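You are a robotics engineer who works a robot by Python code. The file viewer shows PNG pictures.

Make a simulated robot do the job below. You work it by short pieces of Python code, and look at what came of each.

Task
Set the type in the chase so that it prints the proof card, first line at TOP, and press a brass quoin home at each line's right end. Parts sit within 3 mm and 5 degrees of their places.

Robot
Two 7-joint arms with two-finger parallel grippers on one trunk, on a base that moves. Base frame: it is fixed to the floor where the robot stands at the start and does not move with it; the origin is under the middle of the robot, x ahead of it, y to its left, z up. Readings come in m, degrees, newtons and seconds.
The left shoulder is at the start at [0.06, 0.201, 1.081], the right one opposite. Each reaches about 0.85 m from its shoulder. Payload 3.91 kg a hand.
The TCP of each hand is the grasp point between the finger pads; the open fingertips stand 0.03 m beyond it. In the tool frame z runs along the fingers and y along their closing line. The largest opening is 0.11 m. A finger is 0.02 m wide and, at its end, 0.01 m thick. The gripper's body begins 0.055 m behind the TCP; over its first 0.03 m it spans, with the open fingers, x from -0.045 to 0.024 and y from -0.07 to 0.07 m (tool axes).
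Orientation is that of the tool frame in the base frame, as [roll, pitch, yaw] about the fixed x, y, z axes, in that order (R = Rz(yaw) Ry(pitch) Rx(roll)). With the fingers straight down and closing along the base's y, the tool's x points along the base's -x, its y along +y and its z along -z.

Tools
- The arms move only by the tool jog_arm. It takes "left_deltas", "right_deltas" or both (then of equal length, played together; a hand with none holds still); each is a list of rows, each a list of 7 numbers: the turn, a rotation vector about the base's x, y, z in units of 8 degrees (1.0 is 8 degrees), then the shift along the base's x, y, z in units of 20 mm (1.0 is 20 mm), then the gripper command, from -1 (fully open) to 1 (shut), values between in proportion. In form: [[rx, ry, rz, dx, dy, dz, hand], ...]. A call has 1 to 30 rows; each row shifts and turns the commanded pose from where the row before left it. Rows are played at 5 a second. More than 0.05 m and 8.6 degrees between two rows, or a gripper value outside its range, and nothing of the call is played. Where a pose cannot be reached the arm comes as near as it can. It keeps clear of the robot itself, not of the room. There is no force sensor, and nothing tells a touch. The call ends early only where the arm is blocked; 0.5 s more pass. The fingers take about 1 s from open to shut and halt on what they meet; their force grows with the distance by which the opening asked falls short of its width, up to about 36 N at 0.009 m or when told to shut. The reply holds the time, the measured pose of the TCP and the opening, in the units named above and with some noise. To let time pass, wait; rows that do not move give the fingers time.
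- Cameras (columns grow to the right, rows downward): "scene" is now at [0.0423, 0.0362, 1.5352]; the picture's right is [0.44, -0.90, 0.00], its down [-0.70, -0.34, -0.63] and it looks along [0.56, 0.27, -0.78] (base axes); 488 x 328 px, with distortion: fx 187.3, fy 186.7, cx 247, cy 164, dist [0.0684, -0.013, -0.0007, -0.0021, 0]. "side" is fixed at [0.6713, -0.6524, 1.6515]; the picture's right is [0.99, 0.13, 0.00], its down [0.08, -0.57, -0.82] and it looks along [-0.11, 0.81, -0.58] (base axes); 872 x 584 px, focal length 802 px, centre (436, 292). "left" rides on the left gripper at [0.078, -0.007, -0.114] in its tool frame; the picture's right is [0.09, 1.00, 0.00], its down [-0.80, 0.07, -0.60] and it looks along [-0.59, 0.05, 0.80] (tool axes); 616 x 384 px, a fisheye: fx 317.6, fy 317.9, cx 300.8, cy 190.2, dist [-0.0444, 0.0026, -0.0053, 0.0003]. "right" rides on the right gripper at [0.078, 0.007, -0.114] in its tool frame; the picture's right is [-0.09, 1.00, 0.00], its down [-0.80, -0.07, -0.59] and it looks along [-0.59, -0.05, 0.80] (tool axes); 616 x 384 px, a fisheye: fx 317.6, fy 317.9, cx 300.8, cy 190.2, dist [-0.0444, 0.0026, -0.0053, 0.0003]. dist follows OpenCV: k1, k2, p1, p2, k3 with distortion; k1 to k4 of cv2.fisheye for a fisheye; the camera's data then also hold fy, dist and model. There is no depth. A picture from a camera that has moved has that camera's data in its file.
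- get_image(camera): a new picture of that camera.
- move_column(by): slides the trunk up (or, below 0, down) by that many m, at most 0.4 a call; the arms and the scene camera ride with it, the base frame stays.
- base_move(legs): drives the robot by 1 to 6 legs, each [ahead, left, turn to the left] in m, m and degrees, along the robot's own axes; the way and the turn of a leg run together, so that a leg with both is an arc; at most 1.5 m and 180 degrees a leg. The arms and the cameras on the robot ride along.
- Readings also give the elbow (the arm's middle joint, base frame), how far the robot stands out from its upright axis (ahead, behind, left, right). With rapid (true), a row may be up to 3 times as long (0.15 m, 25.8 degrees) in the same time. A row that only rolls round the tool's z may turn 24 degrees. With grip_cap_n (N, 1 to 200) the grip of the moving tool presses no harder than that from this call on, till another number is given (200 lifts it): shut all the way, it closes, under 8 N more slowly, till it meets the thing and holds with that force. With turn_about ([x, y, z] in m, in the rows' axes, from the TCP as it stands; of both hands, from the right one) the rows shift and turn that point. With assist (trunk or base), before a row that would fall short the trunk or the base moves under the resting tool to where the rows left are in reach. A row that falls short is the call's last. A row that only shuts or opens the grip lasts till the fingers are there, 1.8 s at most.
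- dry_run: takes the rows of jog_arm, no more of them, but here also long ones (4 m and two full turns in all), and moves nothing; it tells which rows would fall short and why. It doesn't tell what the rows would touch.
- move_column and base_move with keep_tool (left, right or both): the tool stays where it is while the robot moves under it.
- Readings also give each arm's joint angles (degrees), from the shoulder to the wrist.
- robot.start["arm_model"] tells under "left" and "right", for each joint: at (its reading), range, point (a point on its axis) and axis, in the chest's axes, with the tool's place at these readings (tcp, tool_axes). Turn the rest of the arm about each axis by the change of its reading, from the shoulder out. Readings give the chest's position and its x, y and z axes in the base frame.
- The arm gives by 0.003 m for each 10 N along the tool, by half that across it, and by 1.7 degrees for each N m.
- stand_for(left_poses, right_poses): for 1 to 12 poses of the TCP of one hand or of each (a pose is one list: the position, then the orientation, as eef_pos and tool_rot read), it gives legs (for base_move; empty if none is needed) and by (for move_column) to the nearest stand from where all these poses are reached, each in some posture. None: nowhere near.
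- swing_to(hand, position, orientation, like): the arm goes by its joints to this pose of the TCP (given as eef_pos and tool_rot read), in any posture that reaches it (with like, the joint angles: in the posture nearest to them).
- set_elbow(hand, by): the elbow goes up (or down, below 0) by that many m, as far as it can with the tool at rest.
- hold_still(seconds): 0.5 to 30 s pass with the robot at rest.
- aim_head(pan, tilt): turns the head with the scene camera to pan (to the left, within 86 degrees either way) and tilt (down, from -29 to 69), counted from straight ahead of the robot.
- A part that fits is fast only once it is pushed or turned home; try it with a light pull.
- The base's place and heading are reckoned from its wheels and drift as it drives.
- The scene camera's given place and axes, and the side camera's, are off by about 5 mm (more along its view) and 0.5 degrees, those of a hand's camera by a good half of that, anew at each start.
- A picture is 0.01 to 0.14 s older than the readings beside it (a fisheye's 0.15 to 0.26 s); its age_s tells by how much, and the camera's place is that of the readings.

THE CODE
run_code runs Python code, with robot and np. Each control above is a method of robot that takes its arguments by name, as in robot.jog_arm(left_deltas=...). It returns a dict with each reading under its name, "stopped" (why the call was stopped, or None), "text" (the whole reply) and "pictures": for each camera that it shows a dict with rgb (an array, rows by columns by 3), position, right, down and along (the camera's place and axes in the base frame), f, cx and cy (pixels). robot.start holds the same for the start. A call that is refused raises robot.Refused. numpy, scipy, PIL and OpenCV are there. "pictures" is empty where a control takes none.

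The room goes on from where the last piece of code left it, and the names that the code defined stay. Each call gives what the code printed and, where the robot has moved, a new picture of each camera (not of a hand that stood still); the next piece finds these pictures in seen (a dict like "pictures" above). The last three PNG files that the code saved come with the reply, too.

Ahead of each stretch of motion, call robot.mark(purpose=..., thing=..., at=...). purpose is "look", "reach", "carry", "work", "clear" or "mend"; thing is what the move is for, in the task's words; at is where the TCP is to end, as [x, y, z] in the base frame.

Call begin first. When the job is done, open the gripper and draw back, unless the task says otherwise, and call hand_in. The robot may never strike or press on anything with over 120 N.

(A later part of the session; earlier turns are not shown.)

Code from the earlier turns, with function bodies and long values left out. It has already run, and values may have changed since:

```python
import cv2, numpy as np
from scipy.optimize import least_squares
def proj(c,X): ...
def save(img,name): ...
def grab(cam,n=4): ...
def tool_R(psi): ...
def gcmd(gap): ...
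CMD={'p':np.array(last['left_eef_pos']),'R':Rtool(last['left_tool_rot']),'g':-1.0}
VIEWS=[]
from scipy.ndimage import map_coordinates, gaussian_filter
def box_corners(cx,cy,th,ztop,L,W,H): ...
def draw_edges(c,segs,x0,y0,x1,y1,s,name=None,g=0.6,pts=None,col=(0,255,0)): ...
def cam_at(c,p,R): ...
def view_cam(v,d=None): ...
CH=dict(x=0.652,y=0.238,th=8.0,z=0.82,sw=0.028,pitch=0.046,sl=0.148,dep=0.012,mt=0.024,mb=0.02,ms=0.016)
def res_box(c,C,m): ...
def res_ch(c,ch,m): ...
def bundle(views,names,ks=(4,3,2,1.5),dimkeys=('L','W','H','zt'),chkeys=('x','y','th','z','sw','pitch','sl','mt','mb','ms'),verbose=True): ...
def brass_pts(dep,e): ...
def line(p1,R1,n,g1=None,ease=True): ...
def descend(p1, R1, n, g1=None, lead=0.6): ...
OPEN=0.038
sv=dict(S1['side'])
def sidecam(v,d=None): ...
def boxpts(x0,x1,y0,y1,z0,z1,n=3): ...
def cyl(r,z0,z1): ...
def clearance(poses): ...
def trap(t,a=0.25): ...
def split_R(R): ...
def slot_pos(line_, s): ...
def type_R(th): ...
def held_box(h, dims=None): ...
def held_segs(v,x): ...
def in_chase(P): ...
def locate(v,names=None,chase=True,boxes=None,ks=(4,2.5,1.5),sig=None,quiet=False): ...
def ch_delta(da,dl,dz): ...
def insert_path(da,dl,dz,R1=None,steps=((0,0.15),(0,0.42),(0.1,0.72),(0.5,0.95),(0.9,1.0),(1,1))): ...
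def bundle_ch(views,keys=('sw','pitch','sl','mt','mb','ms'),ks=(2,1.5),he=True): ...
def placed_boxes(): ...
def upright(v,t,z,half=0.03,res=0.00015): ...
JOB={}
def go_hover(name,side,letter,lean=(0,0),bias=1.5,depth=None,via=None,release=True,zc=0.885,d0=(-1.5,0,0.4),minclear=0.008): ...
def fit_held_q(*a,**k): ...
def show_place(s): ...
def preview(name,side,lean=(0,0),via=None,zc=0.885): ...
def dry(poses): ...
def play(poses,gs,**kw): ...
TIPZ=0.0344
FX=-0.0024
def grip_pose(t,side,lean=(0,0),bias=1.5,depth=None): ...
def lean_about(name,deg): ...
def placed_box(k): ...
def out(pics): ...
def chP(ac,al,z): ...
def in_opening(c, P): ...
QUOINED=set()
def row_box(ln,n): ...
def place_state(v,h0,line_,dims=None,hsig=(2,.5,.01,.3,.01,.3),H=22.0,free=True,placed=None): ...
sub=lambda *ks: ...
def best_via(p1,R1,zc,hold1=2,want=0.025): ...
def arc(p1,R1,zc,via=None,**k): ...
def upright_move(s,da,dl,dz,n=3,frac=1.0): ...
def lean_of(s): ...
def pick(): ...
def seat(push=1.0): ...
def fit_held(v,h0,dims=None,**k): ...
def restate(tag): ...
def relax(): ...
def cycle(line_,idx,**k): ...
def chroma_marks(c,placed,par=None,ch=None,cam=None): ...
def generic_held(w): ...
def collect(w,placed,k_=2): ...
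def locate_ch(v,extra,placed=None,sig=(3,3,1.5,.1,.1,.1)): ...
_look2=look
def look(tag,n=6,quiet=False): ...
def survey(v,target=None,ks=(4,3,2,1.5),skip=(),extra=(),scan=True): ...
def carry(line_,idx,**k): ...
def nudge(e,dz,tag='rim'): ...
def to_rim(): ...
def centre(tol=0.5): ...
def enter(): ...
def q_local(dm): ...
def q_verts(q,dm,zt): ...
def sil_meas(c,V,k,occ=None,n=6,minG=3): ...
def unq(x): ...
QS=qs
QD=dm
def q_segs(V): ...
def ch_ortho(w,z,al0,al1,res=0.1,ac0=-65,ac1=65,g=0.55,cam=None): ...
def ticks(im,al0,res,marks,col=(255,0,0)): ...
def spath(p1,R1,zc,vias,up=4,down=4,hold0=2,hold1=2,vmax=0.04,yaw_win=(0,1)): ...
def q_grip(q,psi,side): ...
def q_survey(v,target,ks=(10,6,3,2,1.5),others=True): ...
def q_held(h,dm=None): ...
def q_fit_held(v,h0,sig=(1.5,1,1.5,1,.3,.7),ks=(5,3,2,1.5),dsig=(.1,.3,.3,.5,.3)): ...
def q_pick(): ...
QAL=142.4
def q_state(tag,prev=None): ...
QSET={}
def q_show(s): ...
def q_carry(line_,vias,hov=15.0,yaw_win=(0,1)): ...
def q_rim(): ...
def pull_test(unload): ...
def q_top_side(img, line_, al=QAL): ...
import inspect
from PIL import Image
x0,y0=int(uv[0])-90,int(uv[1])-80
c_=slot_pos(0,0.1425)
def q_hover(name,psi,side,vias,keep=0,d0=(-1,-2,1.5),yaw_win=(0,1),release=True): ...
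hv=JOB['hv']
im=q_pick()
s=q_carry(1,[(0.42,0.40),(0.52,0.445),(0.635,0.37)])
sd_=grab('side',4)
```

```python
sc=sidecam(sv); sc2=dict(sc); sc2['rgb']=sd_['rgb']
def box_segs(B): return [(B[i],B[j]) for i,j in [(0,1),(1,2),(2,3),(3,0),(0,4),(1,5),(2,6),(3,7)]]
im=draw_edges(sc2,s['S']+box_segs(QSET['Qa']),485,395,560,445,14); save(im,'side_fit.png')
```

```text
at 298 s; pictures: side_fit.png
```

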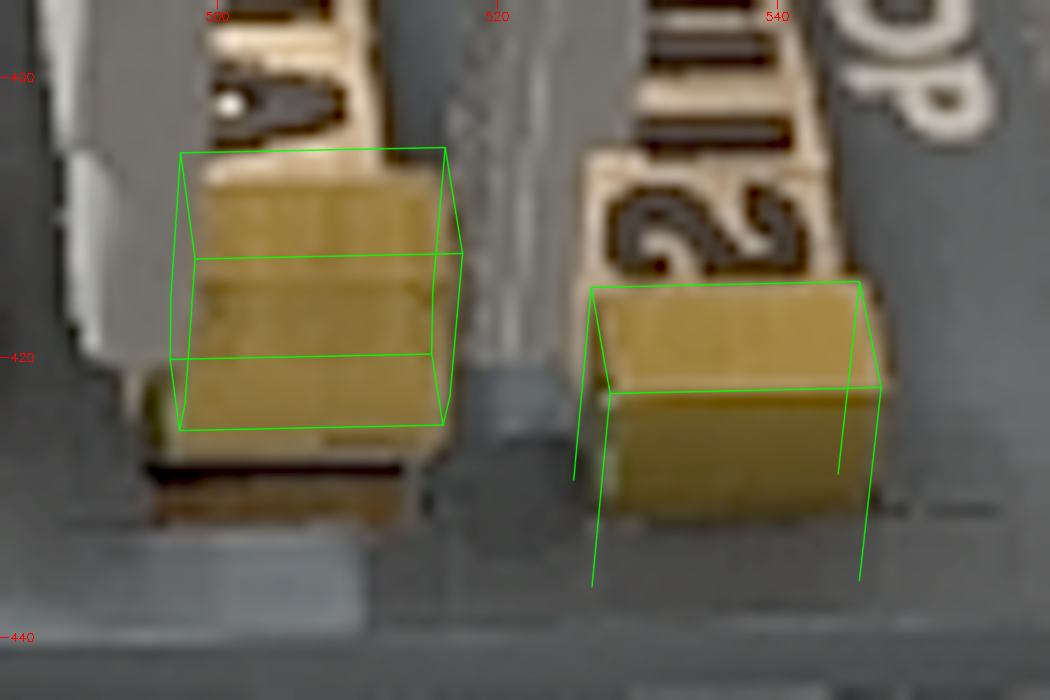

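```python
v=s['v']
def finger_segs(v,gap):
    S=[]
    for sg in (1,-1):
        y0_,y1_=sg*gap/2,sg*(gap/2+0.008)
        B=np.array([[FX+a*0.009,y,z] for z in (TIPZ,TIPZ-0.02) for a,y in ((1,y0_),(-1,y0_),(-1,y1_),(1,y1_))])@v['R'].T+v['p']
        S+=box_segs(B)
    return S
sd_=grab('side',10); sc2['rgb']=sd_['rgb']
im=draw_edges(sc2,s['S']+finger_segs(v,0.0274),480,375,540,440,14); save(im,'side_fit.png')
im=draw_edges(view_cam(v),s['S'],260,110,350,200,10); save(im,'hand_fit.png')
print(v['p'],v['cmd_p'],v['read_p'])
```

```text
[0.6696 0.1616 0.8792] [0.6652 0.1653 0.8787] [0.6671 0.1685 0.8791]
at 298 s; pictures: side_fit.png, hand_fit.png
```

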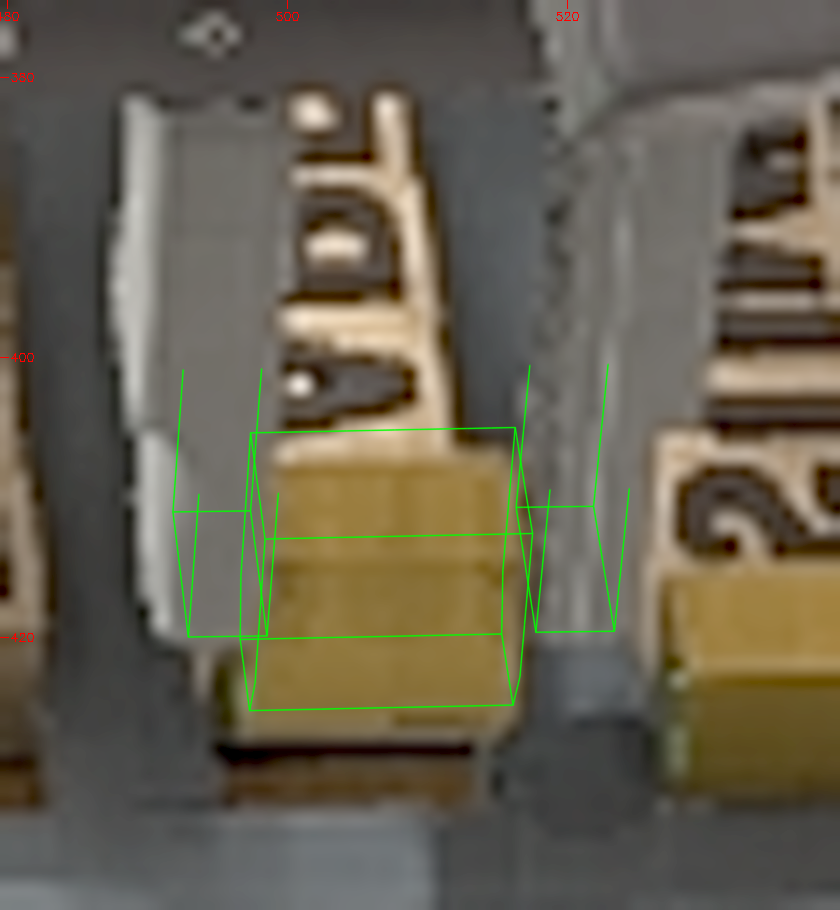

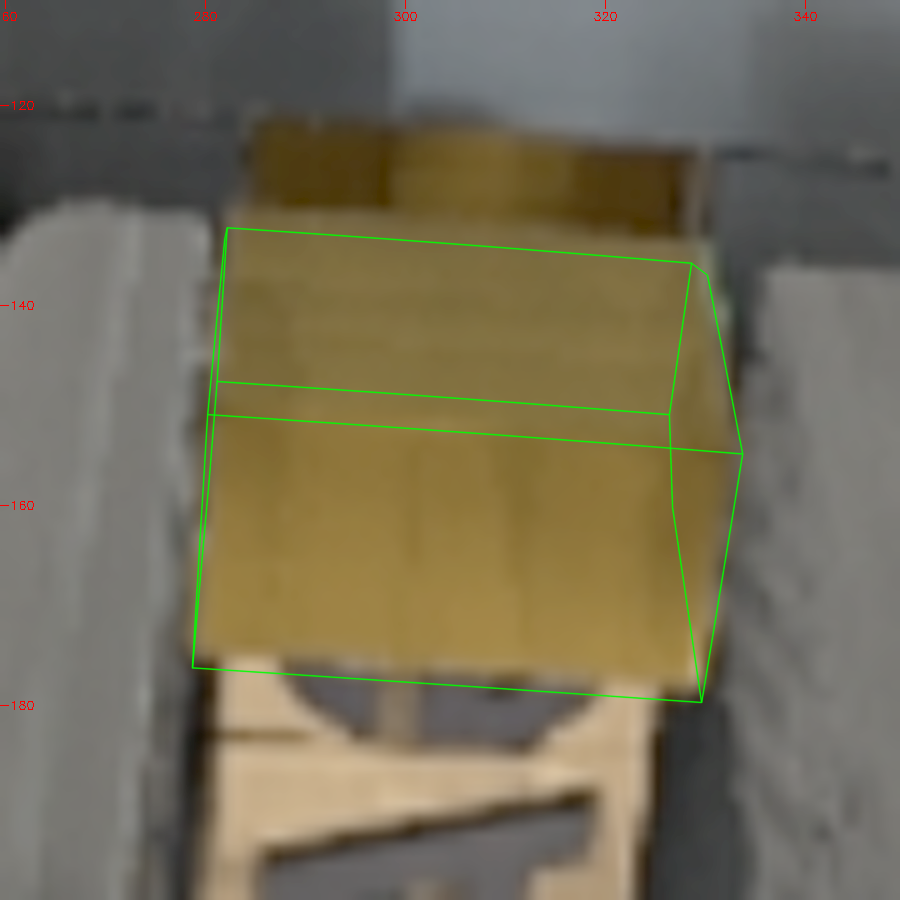

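```python
hc=view_cam(v); V=s['V']
def rows(dl,dz):
    W=V+ch_delta(0,dl,dz); mid=lambda i,j:((W[i]+W[j])/2)[None]
    return np.array([proj(sc,mid(0,1))[0,1],proj(sc,mid(2,3))[0,1],proj(sc,mid(10,11))[0,1],proj(hc,mid(0,1))[0,1],proj(hc,mid(10,11))[0,1]])
r0=rows(0,0); print(r0.round(2))
def edge_row(img,u0,u1,row,sgn,slope=0,ch=None,w=3.5):
    f=img.astype(np.float32); L=f[...,:2].mean(2) if ch is None else f[...,2]
    rs=np.arange(row-w,row+w,0.05); us=np.linspace(u0,u1,15)
    pr=np.array([map_coordinates(L,[r_+slope*(us-us.mean()),us],order=3).mean() for r_ in rs]); g=np.gradient(gaussian_filter(pr,6))*sgn
    return rs[g.argmax()]
m=np.array([edge_row(sd_['rgb'],501,510,407.3,-1,ch='b'),edge_row(sd_['rgb'],501,512,414.5,-1,w=1.5),edge_row(sd_['rgb'],498,506,427,-1,w=2),
            edge_row(v['rgb'],288,318,176.5,-1,0.068),edge_row(v['rgb'],288,324,132,1,0.075)])
print(m.round(2),(m-r0).round(2))
J=np.c_[rows(1,0)-r0,rows(0,1)-r0]; print(J.round(2))
sol=np.linalg.lstsq(J,m-r0,rcond=None)[0]; print('shift along, z',sol.round(2),'res',(m-r0-J@sol).round(2))
# same measure on the seated Qa, as a check of the side camera
B=QSET['Qa']; print([ (round(proj(sc,((B[i]+B[j])/2)[None])[0,1],2)) for i,j in ((0,1),(2,3))], edge_row(sd_['rgb'],531,543,422.3,-1,w=1.5))
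```

```text
[405.23 412.8  425.06 178.   133.95]
[407.3  414.5  427.35 176.65 131.8 ] [ 2.07  1.7   2.29 -1.35 -2.15]
[[ 0.48 -0.51]
 [ 0.49 -0.51]
 [ 0.49 -0.5 ]
 [-1.55  1.07]
 [-1.52  0.76]]
shift along, z [-1.28 -4.3 ] res [ 0.5   0.13  0.79  1.25 -0.82]
[np.float64(414.82), np.float64(422.39)] 422.5000000000004
at 298 s; pictures: none, as the robot has not moved
```

```python
print(QD)
def q_joint(v,side_rgb,x0,rows_side,sig=(2,1,3,1.5,.3,.7),dsig=(.2,.3,.5,.5,.3),dims=(28,15.8,27.8,6.7,2.6)):
    tc=cam_at(v,np.zeros(3),np.eye(3)); mu=np.r_[x0[:6],dims]; x=np.array(x0,float)
    for k in (4,2.5,1.5):
        m=sil_meas(tc,q_held(x[:6],x[6:]),k)
        def f(x):
            Vt=q_held(x[:6],x[6:]); r=res_box(tc,Vt,m)/0.5; W=Vt@v['R'].T+v['p']; mid=lambda i,j:((W[i]+W[j])/2)[None]
            rs=(np.array([proj(sc,mid(0,1))[0,1],proj(sc,mid(2,3))[0,1],proj(sc,mid(10,11))[0,1]])-rows_side)/0.3
            return np.r_[np.sign(r)*np.sqrt(2*np.log1p(r*r/2)),rs,(x-mu)/np.r_[sig,dsig]]
        s_=least_squares(f,x); x=s_.x
    print(x.round(2),'n',len(m['w']),'side res',(s_.fun[-14:-11]*0.3).round(2))
    return x,draw_edges(tc,q_segs(q_held(x[:6],x[6:])),260,110,350,200,8,pts=m['uv'])
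xj,im=q_joint(v,sd_['rgb'],JOB['x'],m[:3]); save(im,'hand_fit.png')
W=q_held(xj[:6],xj[6:])@v['R'].T+v['p']; Q=in_chase(W); print(Q[8:].mean(0).round(2),Q[:4].mean(0).round(2))
im=draw_edges(sc2,q_segs(W),485,395,560,445,14); save(im,'side_fit.png')
```

```text
[27.3587 15.3781 26.9192  6.66    2.7375]
[-10.14   0.42  32.73   0.13   0.04  -0.37  28.    15.9   27.97   6.7    2.54] n 47 side res [-0.53  0.06 -0.12]
[  1.44 140.72   5.41] [  1.66 140.89  33.37]
at 298 s; pictures: hand_fit.png, side_fit.png
```

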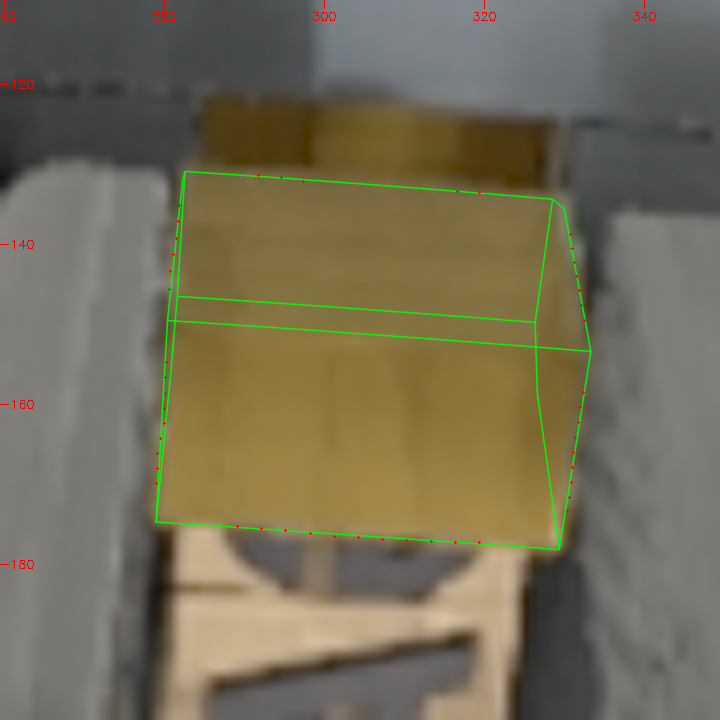

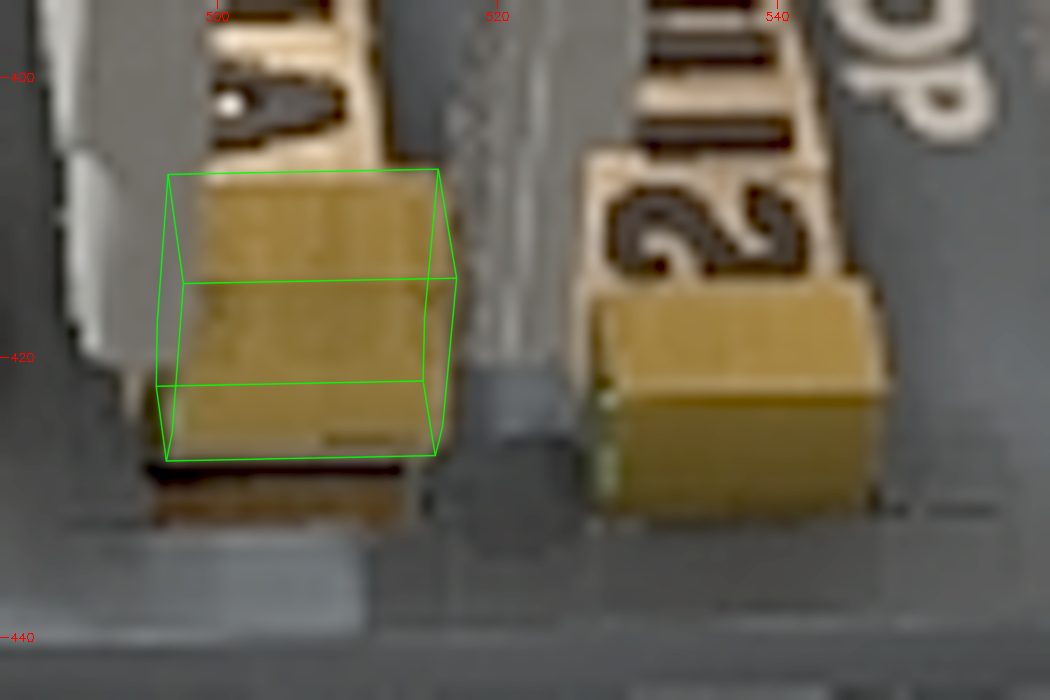

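```python
h0=np.r_[-8.3,0.25,29.3,0.2,0,-0.2,28,15.9,28,6.7,2.6]
xj,im=q_joint(v,sd_['rgb'],h0,m[:3],sig=(2,1,0.05,1.0,.3,.7))
JOB['x_pick']=JOB['x'].copy(); JOB['x']=xj
s=q_state('over',JOB['s'])
robot.mark(purpose="carry",thing="brass quoin to the right end of line 2",at=list(map(float,CMD['p']-[0,0,0.007])))
s=q_rim()
save(q_show(s),'over.png')
sd_=grab('side',8); sc2['rgb']=sd_['rgb']; save(draw_edges(sc2,s['S'],485,395,560,445,14),'side_fit.png')
```

```text
[-7.95  0.16 29.32  0.23 -0.15 -0.29 27.47 15.71 28.12  6.7   2.8 ] n 48 side res [-1.15 -0.61 -0.84]
 overQc: across 1.72 along 142.73 bottom 8.40 top 36.52 yaw 0.17 lean [-0.4 -0.5] | d [ 4.3 -3.6  0.3] sd [0.2 0.2 0.4] n 81 gap 0.0273 read-cmd [1.9 3.2 0.4]
 rimQc: across -0.81 along 142.86 bottom 3.12 top 31.25 yaw 0.24 lean [-0.2 -0.5] | d [ 3.4 -4.2  1.9] sd [0.3 0.2 0.4] n 71 gap 0.0273 read-cmd [1.7 1.7 2.1]
 rimQc: across 0.76 along 143.21 bottom -0.34 top 27.78 yaw 0.30 lean [-0.2 -0.5] | d [ 3.1 -4.8  0.8] sd [0.3 0.2 0.5] n 72 gap 0.0273 read-cmd [2.2 1.6 2.1]
 rimQc: across 0.63 along 143.15 bottom -1.35 top 26.77 yaw 0.25 lean [-0.2 -0.5] | d [ 5.1 -4.8 -0.2] sd [0.3 0.2 0.4] n 70 gap 0.0273 read-cmd [3.2 1.8 1.8]
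 rimQc: across -0.38 along 142.95 bottom -1.19 top 26.93 yaw 0.29 lean [-0.1 -0.5] | d [ 4.6 -5.1 -0.1] sd [0.3 0.2 0.5] n 70 gap 0.0273 read-cmd [3.6 0.9 2. ]
at 301 s; pictures: scene, left, side, over.png, side_fit.png
```

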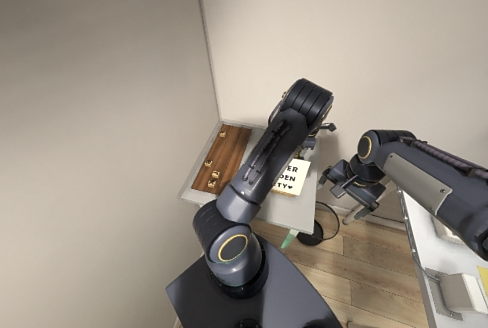

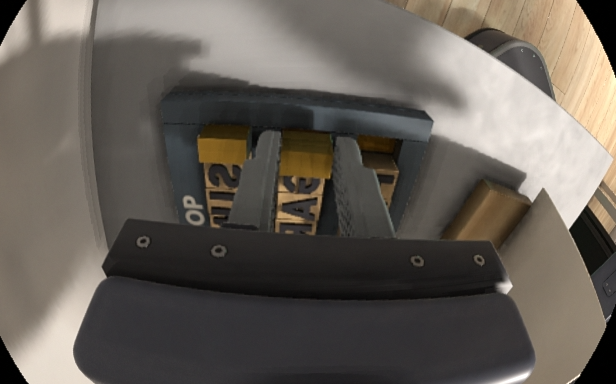

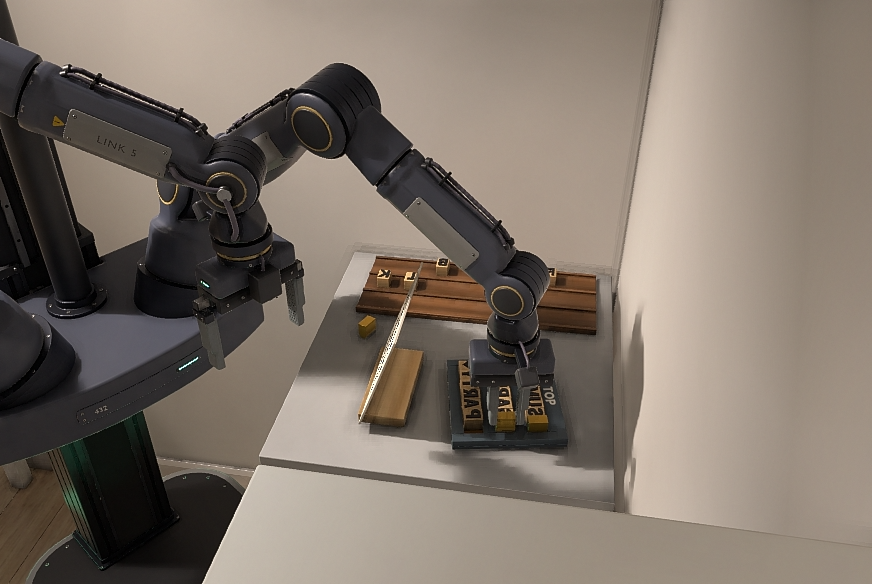

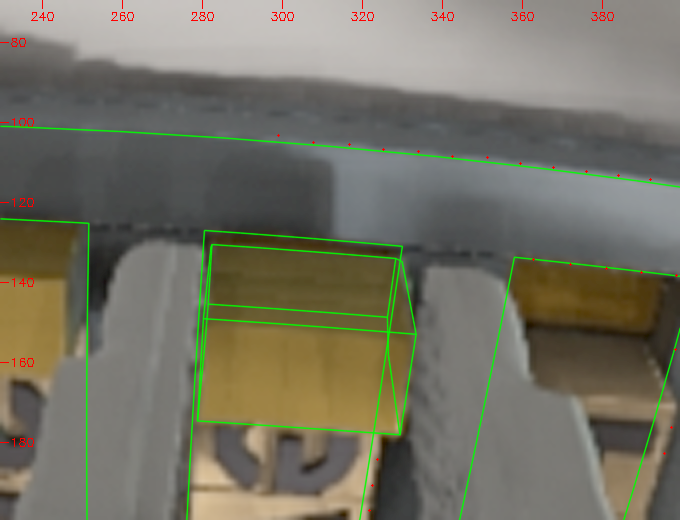

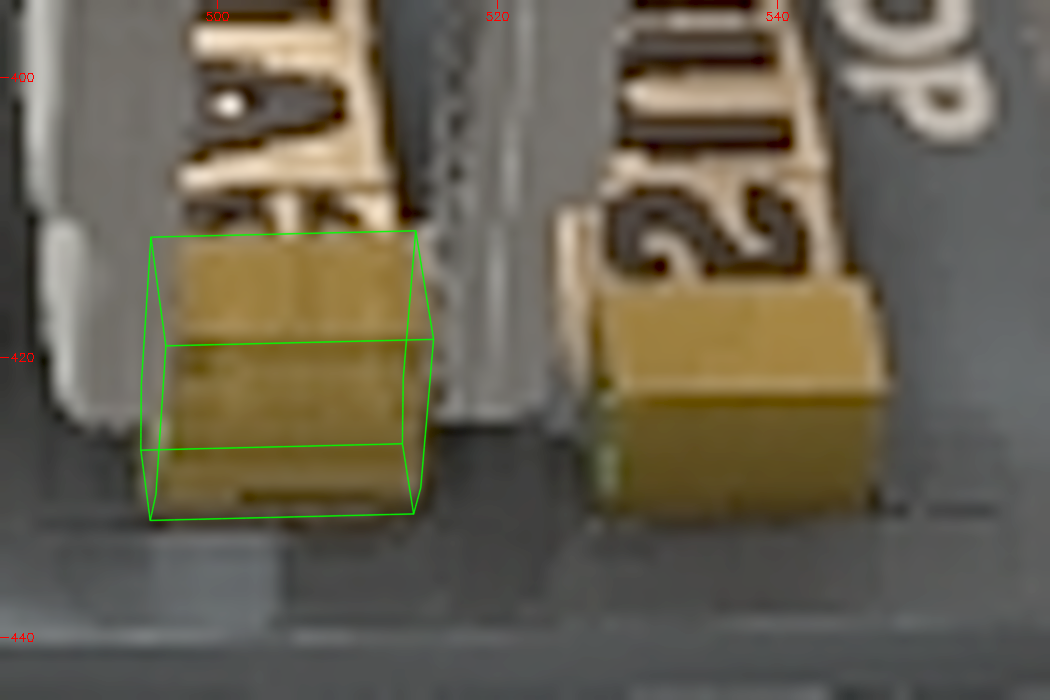

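```python
robot.mark(purpose="work",thing="press the brass quoin home in line 2",at=list(map(float,CMD['p']+[0,0,(-10.3-s['h'])/1000])))
h_=s['h']
play(*descend(CMD['p']+ch_delta(0.3,(QAL-s['along'])*0.8,-5.5),CMD['R'],3,lead=0.4))
s=q_state('in',s)
if s['h']<h_-3.5:
    play(*line(CMD['p']+ch_delta(0,0,-10.3-8.5-s['h']),CMD['R'],4))
    s=q_state('press',s)
save(q_show(s),'over.png')
sd_=grab('side',8); sc2['rgb']=sd_['rgb']; save(draw_edges(sc2,s['S'],485,395,560,445,14),'side_fit.png')
print('tops',q_top_side(sd_['rgb'],0),q_top_side(sd_['rgb'],1))
```

```text
inQc: across -0.12 along 141.34 bottom -4.43 top 23.69 yaw -0.06 lean [ 0.3 -0.4] | d [ 3.9 -3.9  2.2] sd [0.2 0.2 0.4] n 72 gap 0.0273 read-cmd [1.6 2.7 3. ]
tops 17.4 22.8
at 301 s; pictures: scene, left, side, over.png, side_fit.png
```

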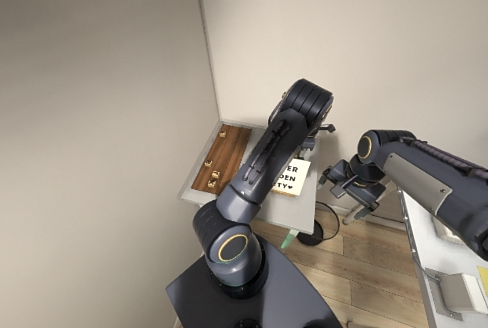

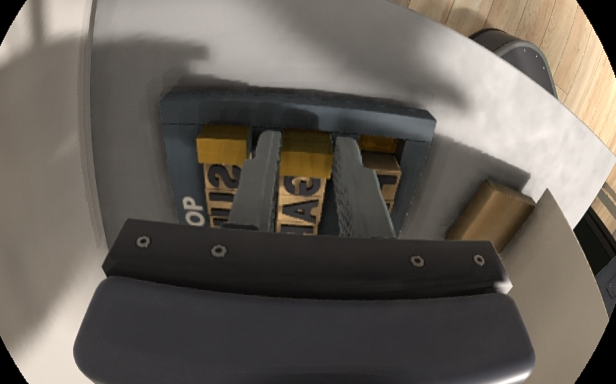

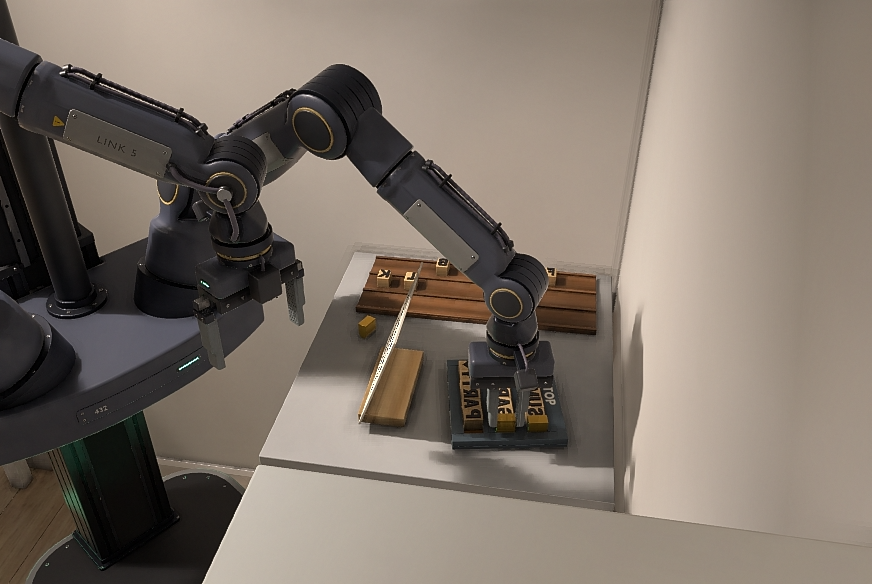

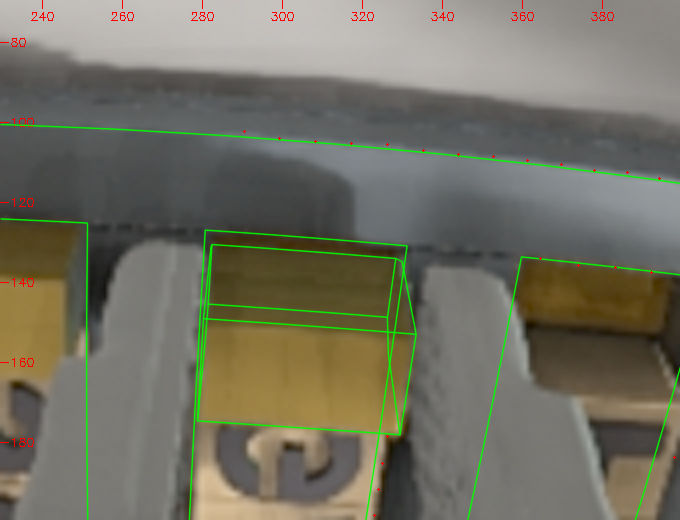

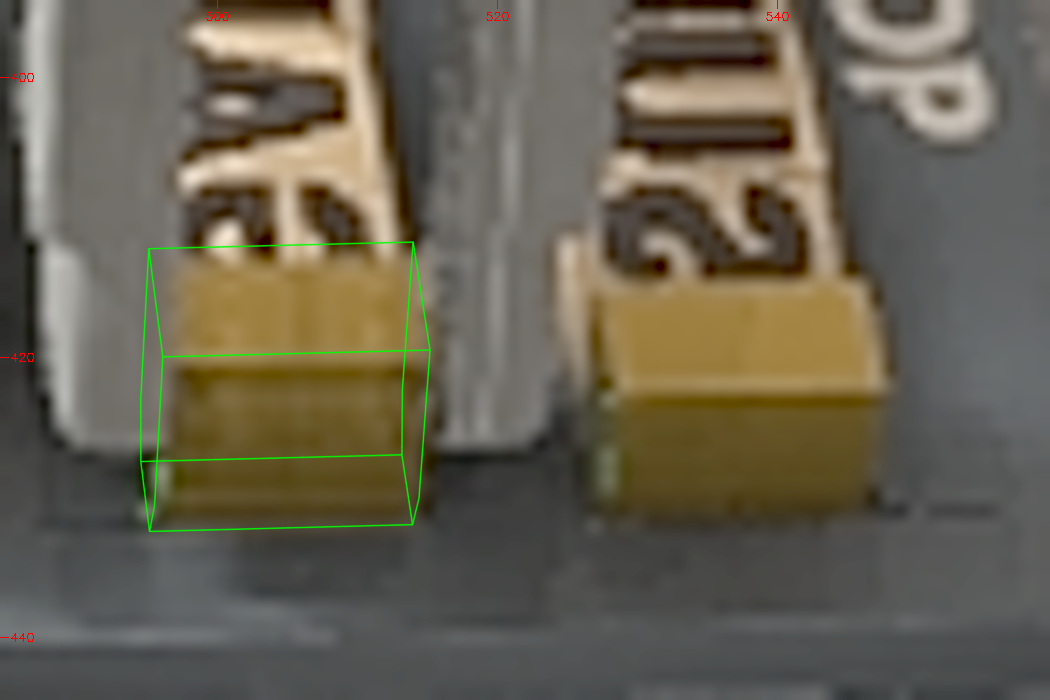

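```python
play(*line(CMD['p']+ch_delta(0,0.5,-14.0),CMD['R'],5))
s=q_state('press',s)
save(q_show(s),'over.png')
sd_=grab('side',8); sc2['rgb']=sd_['rgb']; save(draw_edges(sc2,s['S'],485,395,560,445,14),'side_fit.png')
print('tops',q_top_side(sd_['rgb'],0),q_top_side(sd_['rgb'],1))
```

```text
pressQc: across -1.70 along 141.65 bottom -15.45 top 12.68 yaw -0.13 lean [ 0.2 -0.4] | d [ 2.4 -3.9  5.2] sd [0.3 0.2 0.4] n 68 gap 0.0271 read-cmd [ 3.3  0.9 11.4]
tops 17.4 16.9
at 303 s; pictures: scene, left, side, over.png, side_fit.png
```

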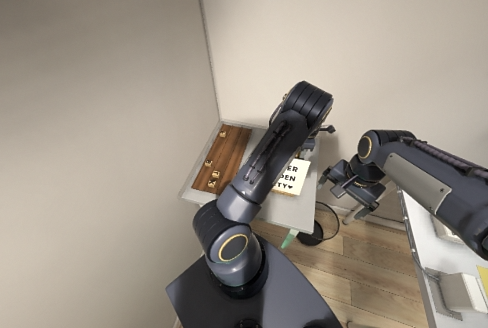

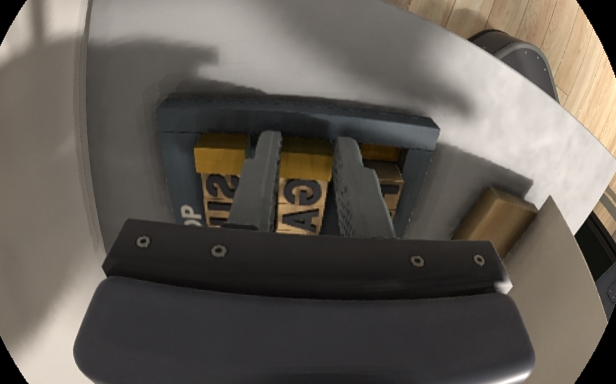

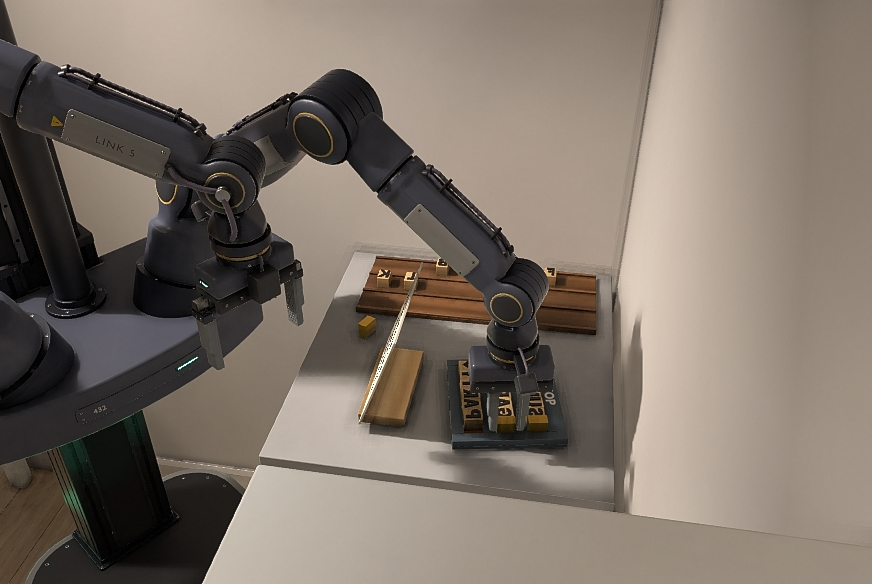

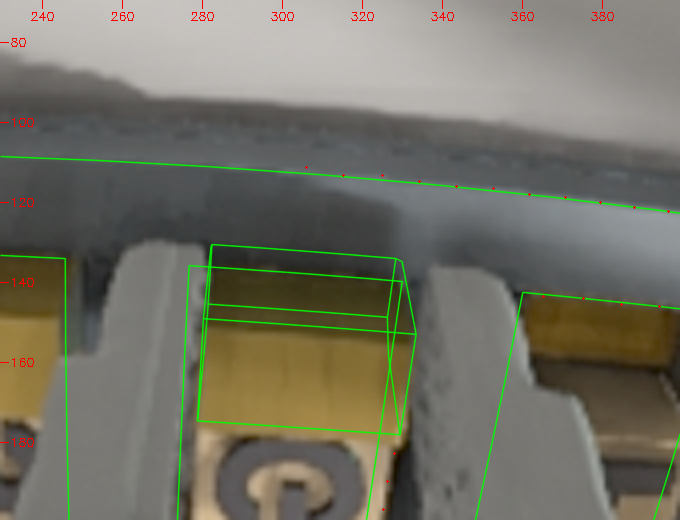

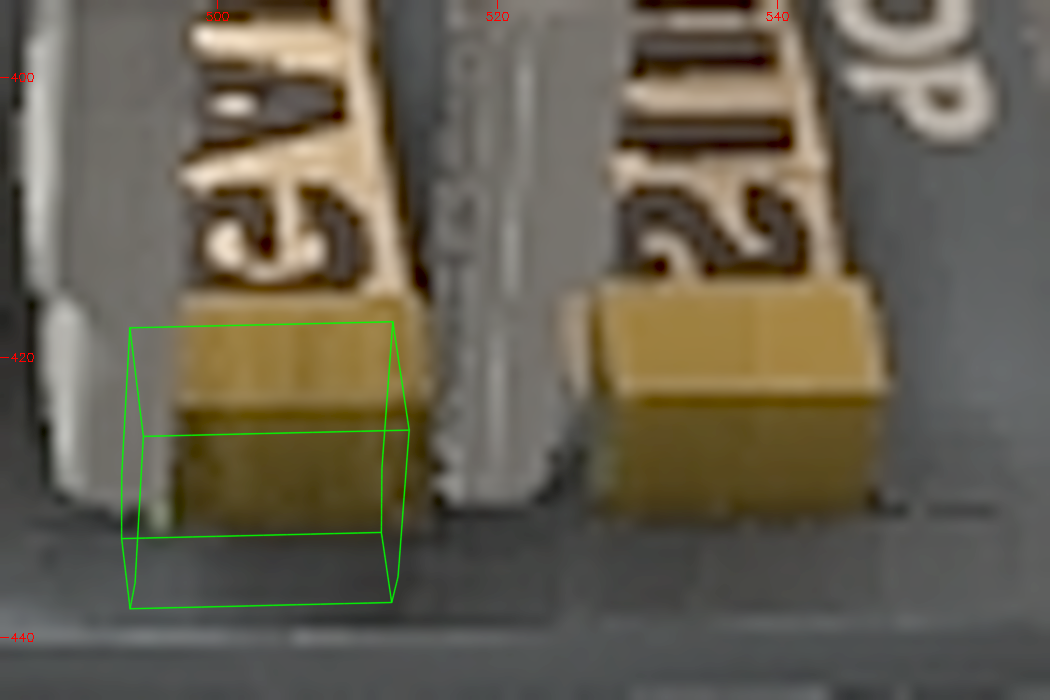

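```python
vp=s['v']; print('read z at press',vp['read_p'][2],'in-hand z',(vp['read_p'][2]-0.8306)*1000)
pk=[k for k in globals() if k.isupper() and isinstance(globals()[k],(list,dict)) and len(globals()[k])>100]; print(pk)
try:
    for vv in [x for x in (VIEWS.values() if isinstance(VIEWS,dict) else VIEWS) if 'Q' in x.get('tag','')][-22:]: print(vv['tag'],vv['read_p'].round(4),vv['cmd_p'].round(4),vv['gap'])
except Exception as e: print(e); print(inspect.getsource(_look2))
print(QS)
sav=dict(CMD)
CMD['p']=CMD['p']+[0,0,0.009]
p,R=q_grip(QS['Qb'],QS['Qb'][2]+90,270)
for yw in [(0,1),(0,0.8),(0.15,1)]:
    path=spath(p+[0,0,0.025],R,0.90,[(0.625,0.37),(0.52,0.455)],hold1=1,yaw_win=yw)
    print('out',yw,len(path[0]),clearance(path[0]+[(p,R)]))
CMD['p'],CMD['R']=p,R
for side in (270,90):
    pp=slot_pos(2,0.1424)+[0,0,0.015+0.028+0.025]
    for yw in [(0,1),(0.2,1),(0,0.85)]:
        path=spath(pp,tool_R(side+CH['th']),0.905,[(0.52,0.455),(0.615,0.37)],yaw_win=yw)
        print('back',side,yw,len(path[0]),clearance(path[0]+[(pp-[0,0,0.027],path[0][-1][1])]))
CMD.update(sav)
```

```text
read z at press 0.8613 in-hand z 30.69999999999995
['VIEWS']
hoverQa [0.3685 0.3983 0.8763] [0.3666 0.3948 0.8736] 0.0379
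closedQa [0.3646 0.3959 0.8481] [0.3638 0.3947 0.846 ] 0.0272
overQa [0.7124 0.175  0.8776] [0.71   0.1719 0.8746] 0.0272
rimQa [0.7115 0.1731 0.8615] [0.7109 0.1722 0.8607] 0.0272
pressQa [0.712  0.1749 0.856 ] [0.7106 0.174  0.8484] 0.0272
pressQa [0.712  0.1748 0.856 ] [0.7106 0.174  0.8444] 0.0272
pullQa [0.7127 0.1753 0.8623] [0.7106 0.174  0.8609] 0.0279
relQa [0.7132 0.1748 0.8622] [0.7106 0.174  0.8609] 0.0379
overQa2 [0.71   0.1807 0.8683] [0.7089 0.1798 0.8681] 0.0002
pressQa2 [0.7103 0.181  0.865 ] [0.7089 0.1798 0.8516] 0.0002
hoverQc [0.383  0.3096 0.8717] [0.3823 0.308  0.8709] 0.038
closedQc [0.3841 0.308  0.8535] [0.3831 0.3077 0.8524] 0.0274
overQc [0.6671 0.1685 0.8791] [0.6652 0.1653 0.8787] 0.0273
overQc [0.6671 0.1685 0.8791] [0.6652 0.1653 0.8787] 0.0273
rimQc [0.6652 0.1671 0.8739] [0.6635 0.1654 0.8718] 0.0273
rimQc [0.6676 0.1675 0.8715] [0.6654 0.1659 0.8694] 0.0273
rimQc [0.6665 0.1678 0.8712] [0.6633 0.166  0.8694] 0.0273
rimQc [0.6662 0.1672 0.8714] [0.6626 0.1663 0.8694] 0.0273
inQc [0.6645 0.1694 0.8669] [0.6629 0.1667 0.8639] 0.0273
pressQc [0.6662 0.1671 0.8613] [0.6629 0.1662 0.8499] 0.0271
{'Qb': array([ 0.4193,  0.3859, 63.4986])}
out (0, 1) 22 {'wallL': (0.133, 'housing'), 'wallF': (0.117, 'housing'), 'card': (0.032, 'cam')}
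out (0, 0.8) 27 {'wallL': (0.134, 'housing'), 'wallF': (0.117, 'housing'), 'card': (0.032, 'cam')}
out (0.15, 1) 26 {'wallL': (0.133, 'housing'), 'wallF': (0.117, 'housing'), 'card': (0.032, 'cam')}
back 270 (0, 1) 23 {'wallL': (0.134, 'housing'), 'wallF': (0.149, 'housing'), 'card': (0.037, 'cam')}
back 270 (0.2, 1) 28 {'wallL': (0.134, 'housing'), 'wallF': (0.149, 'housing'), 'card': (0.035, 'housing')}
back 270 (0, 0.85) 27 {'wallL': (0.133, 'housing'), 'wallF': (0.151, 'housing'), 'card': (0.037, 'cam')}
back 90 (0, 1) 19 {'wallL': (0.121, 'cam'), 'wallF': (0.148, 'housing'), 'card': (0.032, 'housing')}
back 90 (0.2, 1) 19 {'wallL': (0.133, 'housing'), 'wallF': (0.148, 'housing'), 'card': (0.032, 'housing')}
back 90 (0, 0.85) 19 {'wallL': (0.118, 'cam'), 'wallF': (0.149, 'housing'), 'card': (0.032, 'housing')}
at 303 s; pictures: none, as the robot has not moved
```

```python
c_=slot_pos(1,0.1425); QSET['Qc']=box_corners(c_[0],c_[1],CH['th'],CH['z']+0.0178,0.028,0.0155,0.028); QUOINED.add(1)
QD=np.array([27.6,15.7,28.0,6.7,2.7]); QZ=0.8242
robot.mark(purpose="clear",thing="brass quoin set in line 2",at=list(map(float,CMD['p']+[0,0,0.009])))
P,G=line(CMD['p']+[0,0,0.009],CMD['R'],2); r=play(P+[P[-1]],G+[gcmd(0.036)]); assert not r['stopped']
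q_hover('Qb',QS['Qb'][2]+90,270,[(0.625,0.37),(0.52,0.455)],keep=3,d0=(0.5,0.5,1.5),release=False)
save(JOB['pic'],'hover.png')
sd_=grab('side',6); print('tops',q_top_side(sd_['rgb'],0),q_top_side(sd_['rgb'],1))
Image.fromarray(sd_['rgb'][y0:y0+130,x0-30:x0+150]).resize((1260,910),Image.LANCZOS).save('s_crop.png')
```

```text
Qb 22 {'wallL': (0.134, 'housing'), 'wallF': (0.117, 'housing'), 'card': (0.032, 'cam')}
hoverQb 174 cmd [0.4128 0.3884 0.8721] read-cmd [1.1 3.1 2.3] rot err [-0.03 -0.1   0.3 ] gap 0.0381 q [ 21  15 -19 138 -37  18   6] elb [0.33 0.44 1.38]
 quoin survey d [-0.15 -0.49  0.6  -0.22  0.02 -0.08] n {'Qb': 50} med 0.13 [ 0.4193  0.386  64.1572]
tops 17.4 16.9
at 309 s; pictures: scene, left, side, hover.png, s_crop.png
```

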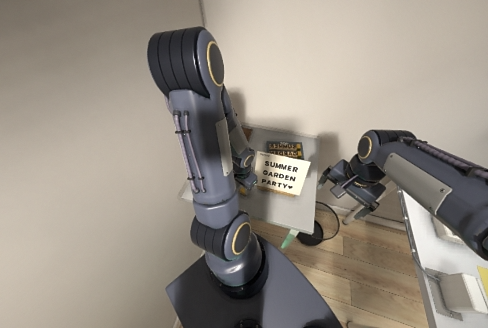

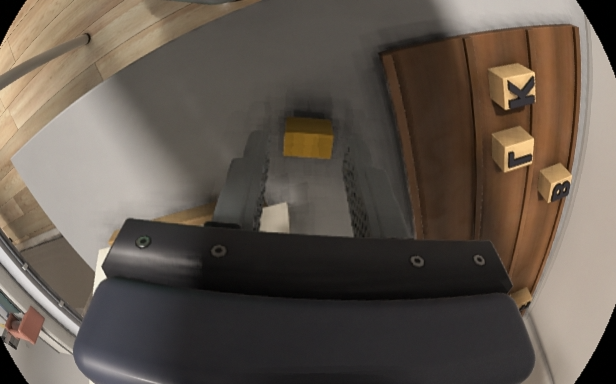

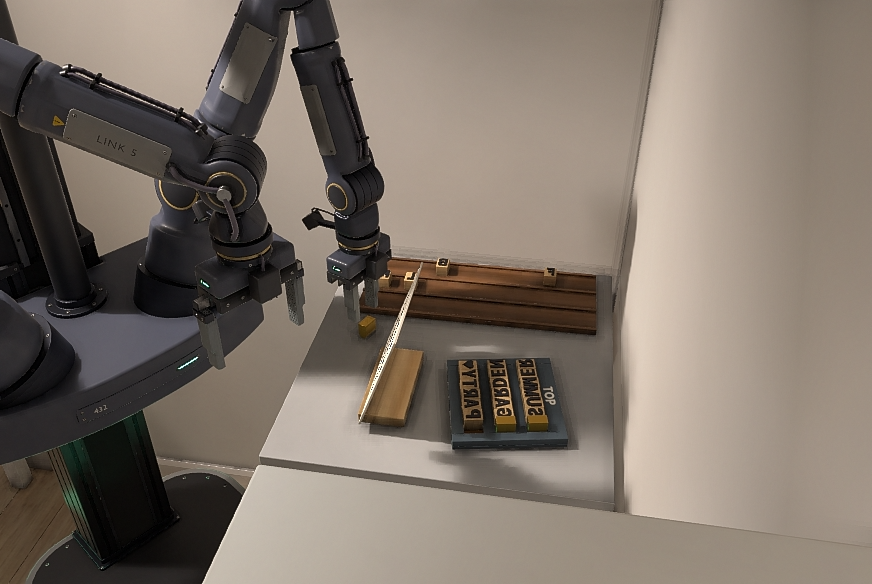

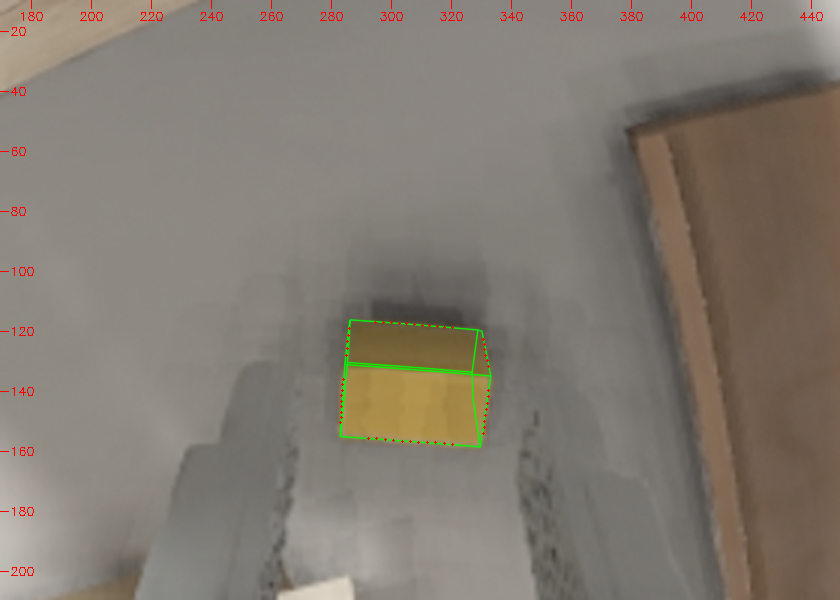

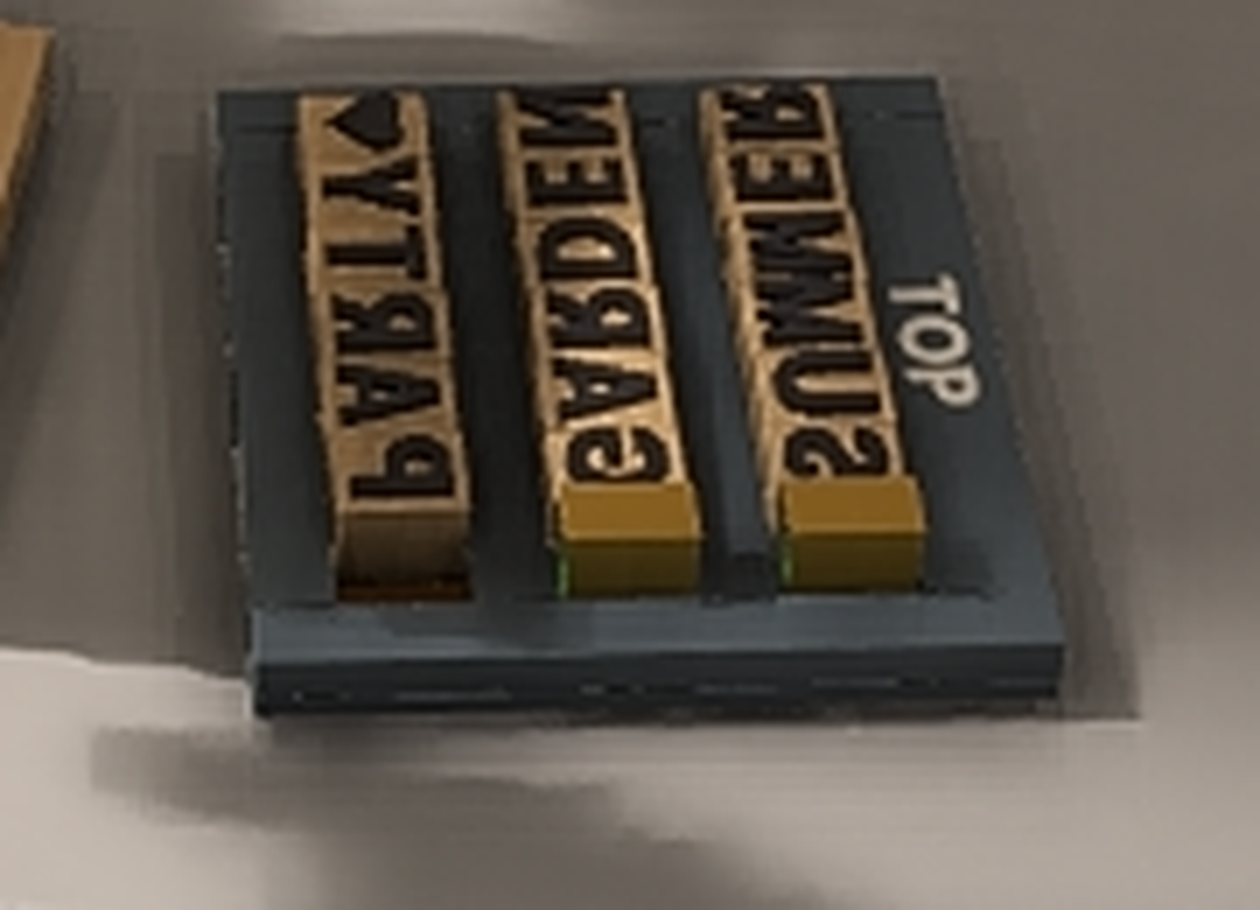

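```python
im=q_pick(); vv=[x for x in (VIEWS.values() if isinstance(VIEWS,dict) else VIEWS)][-1]; print(vv['tag'],vv['read_p'],vv['cmd_p']); save(im,'held.png')
```

```text
gap 0.0273
 held quoin [-6.7   0.17 25.52  0.15 -0.05 -0.02 27.57 15.55 27.99  6.7   2.72] n 54 med 0.10
closedQb [0.4146 0.3919 0.8506] [0.4135 0.3894 0.848 ]
at 311 s; pictures: scene, left, side, held.png
```

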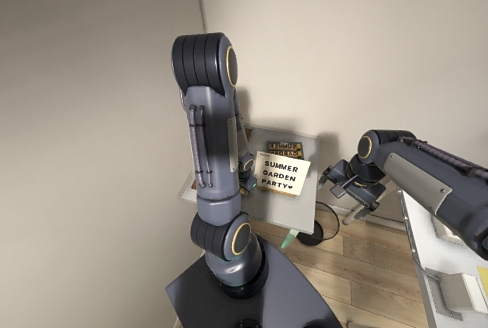

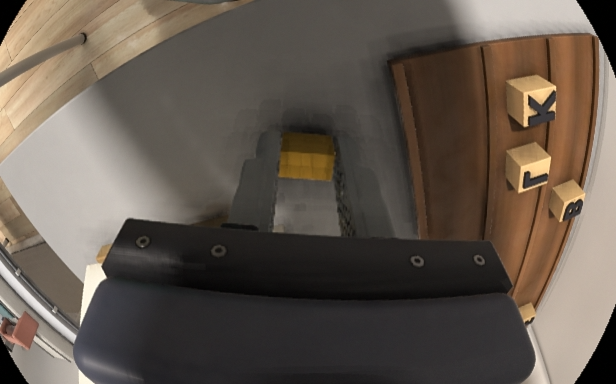

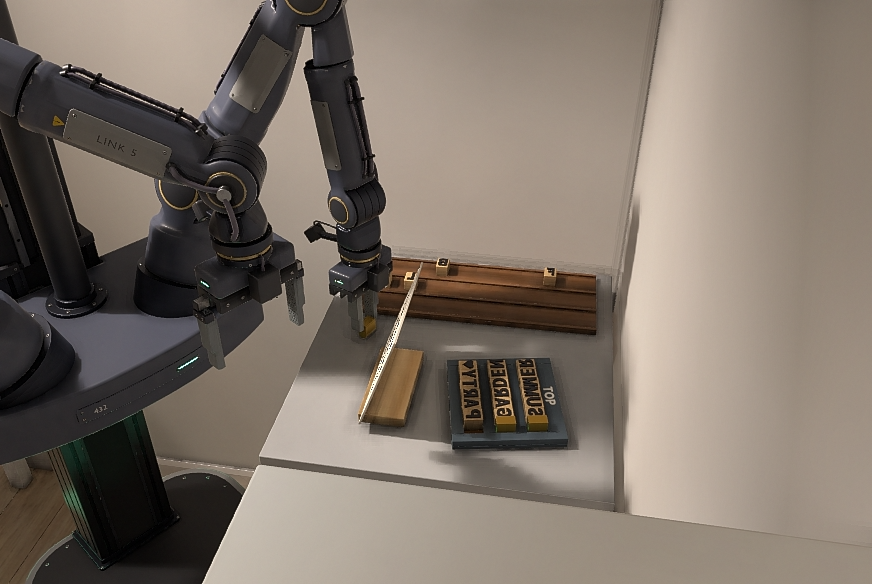

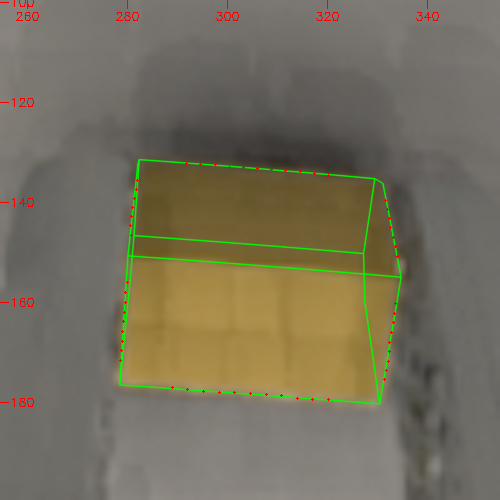

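```python
s=q_carry(2,[(0.52,0.455),(0.615,0.37)])
save(q_show(s),'over.png')
sd_=grab('side',8); sc2['rgb']=sd_['rgb']; save(draw_edges(sc2,s['S'],452,395,527,445,14),'side_fit.png')
save(draw_edges(view_cam(s['v']),s['S'],260,110,350,200,8),'hand_fit.png')
```

```text
carry rows 23 {'wallL': (0.133, 'housing'), 'wallF': (0.149, 'housing'), 'card': (0.037, 'cam')}
 overQb: across -0.48 along 141.98 bottom 15.93 top 43.92 yaw -0.04 lean [ 0.3 -0.1] | d [ 3.3 -2.   1.5] sd [0.2 0.3 0.5] n 96 gap 0.0272 read-cmd [ 2.   3.8 -0.5]
at 315 s; pictures: scene, left, side, over.png, side_fit.png, hand_fit.png
```

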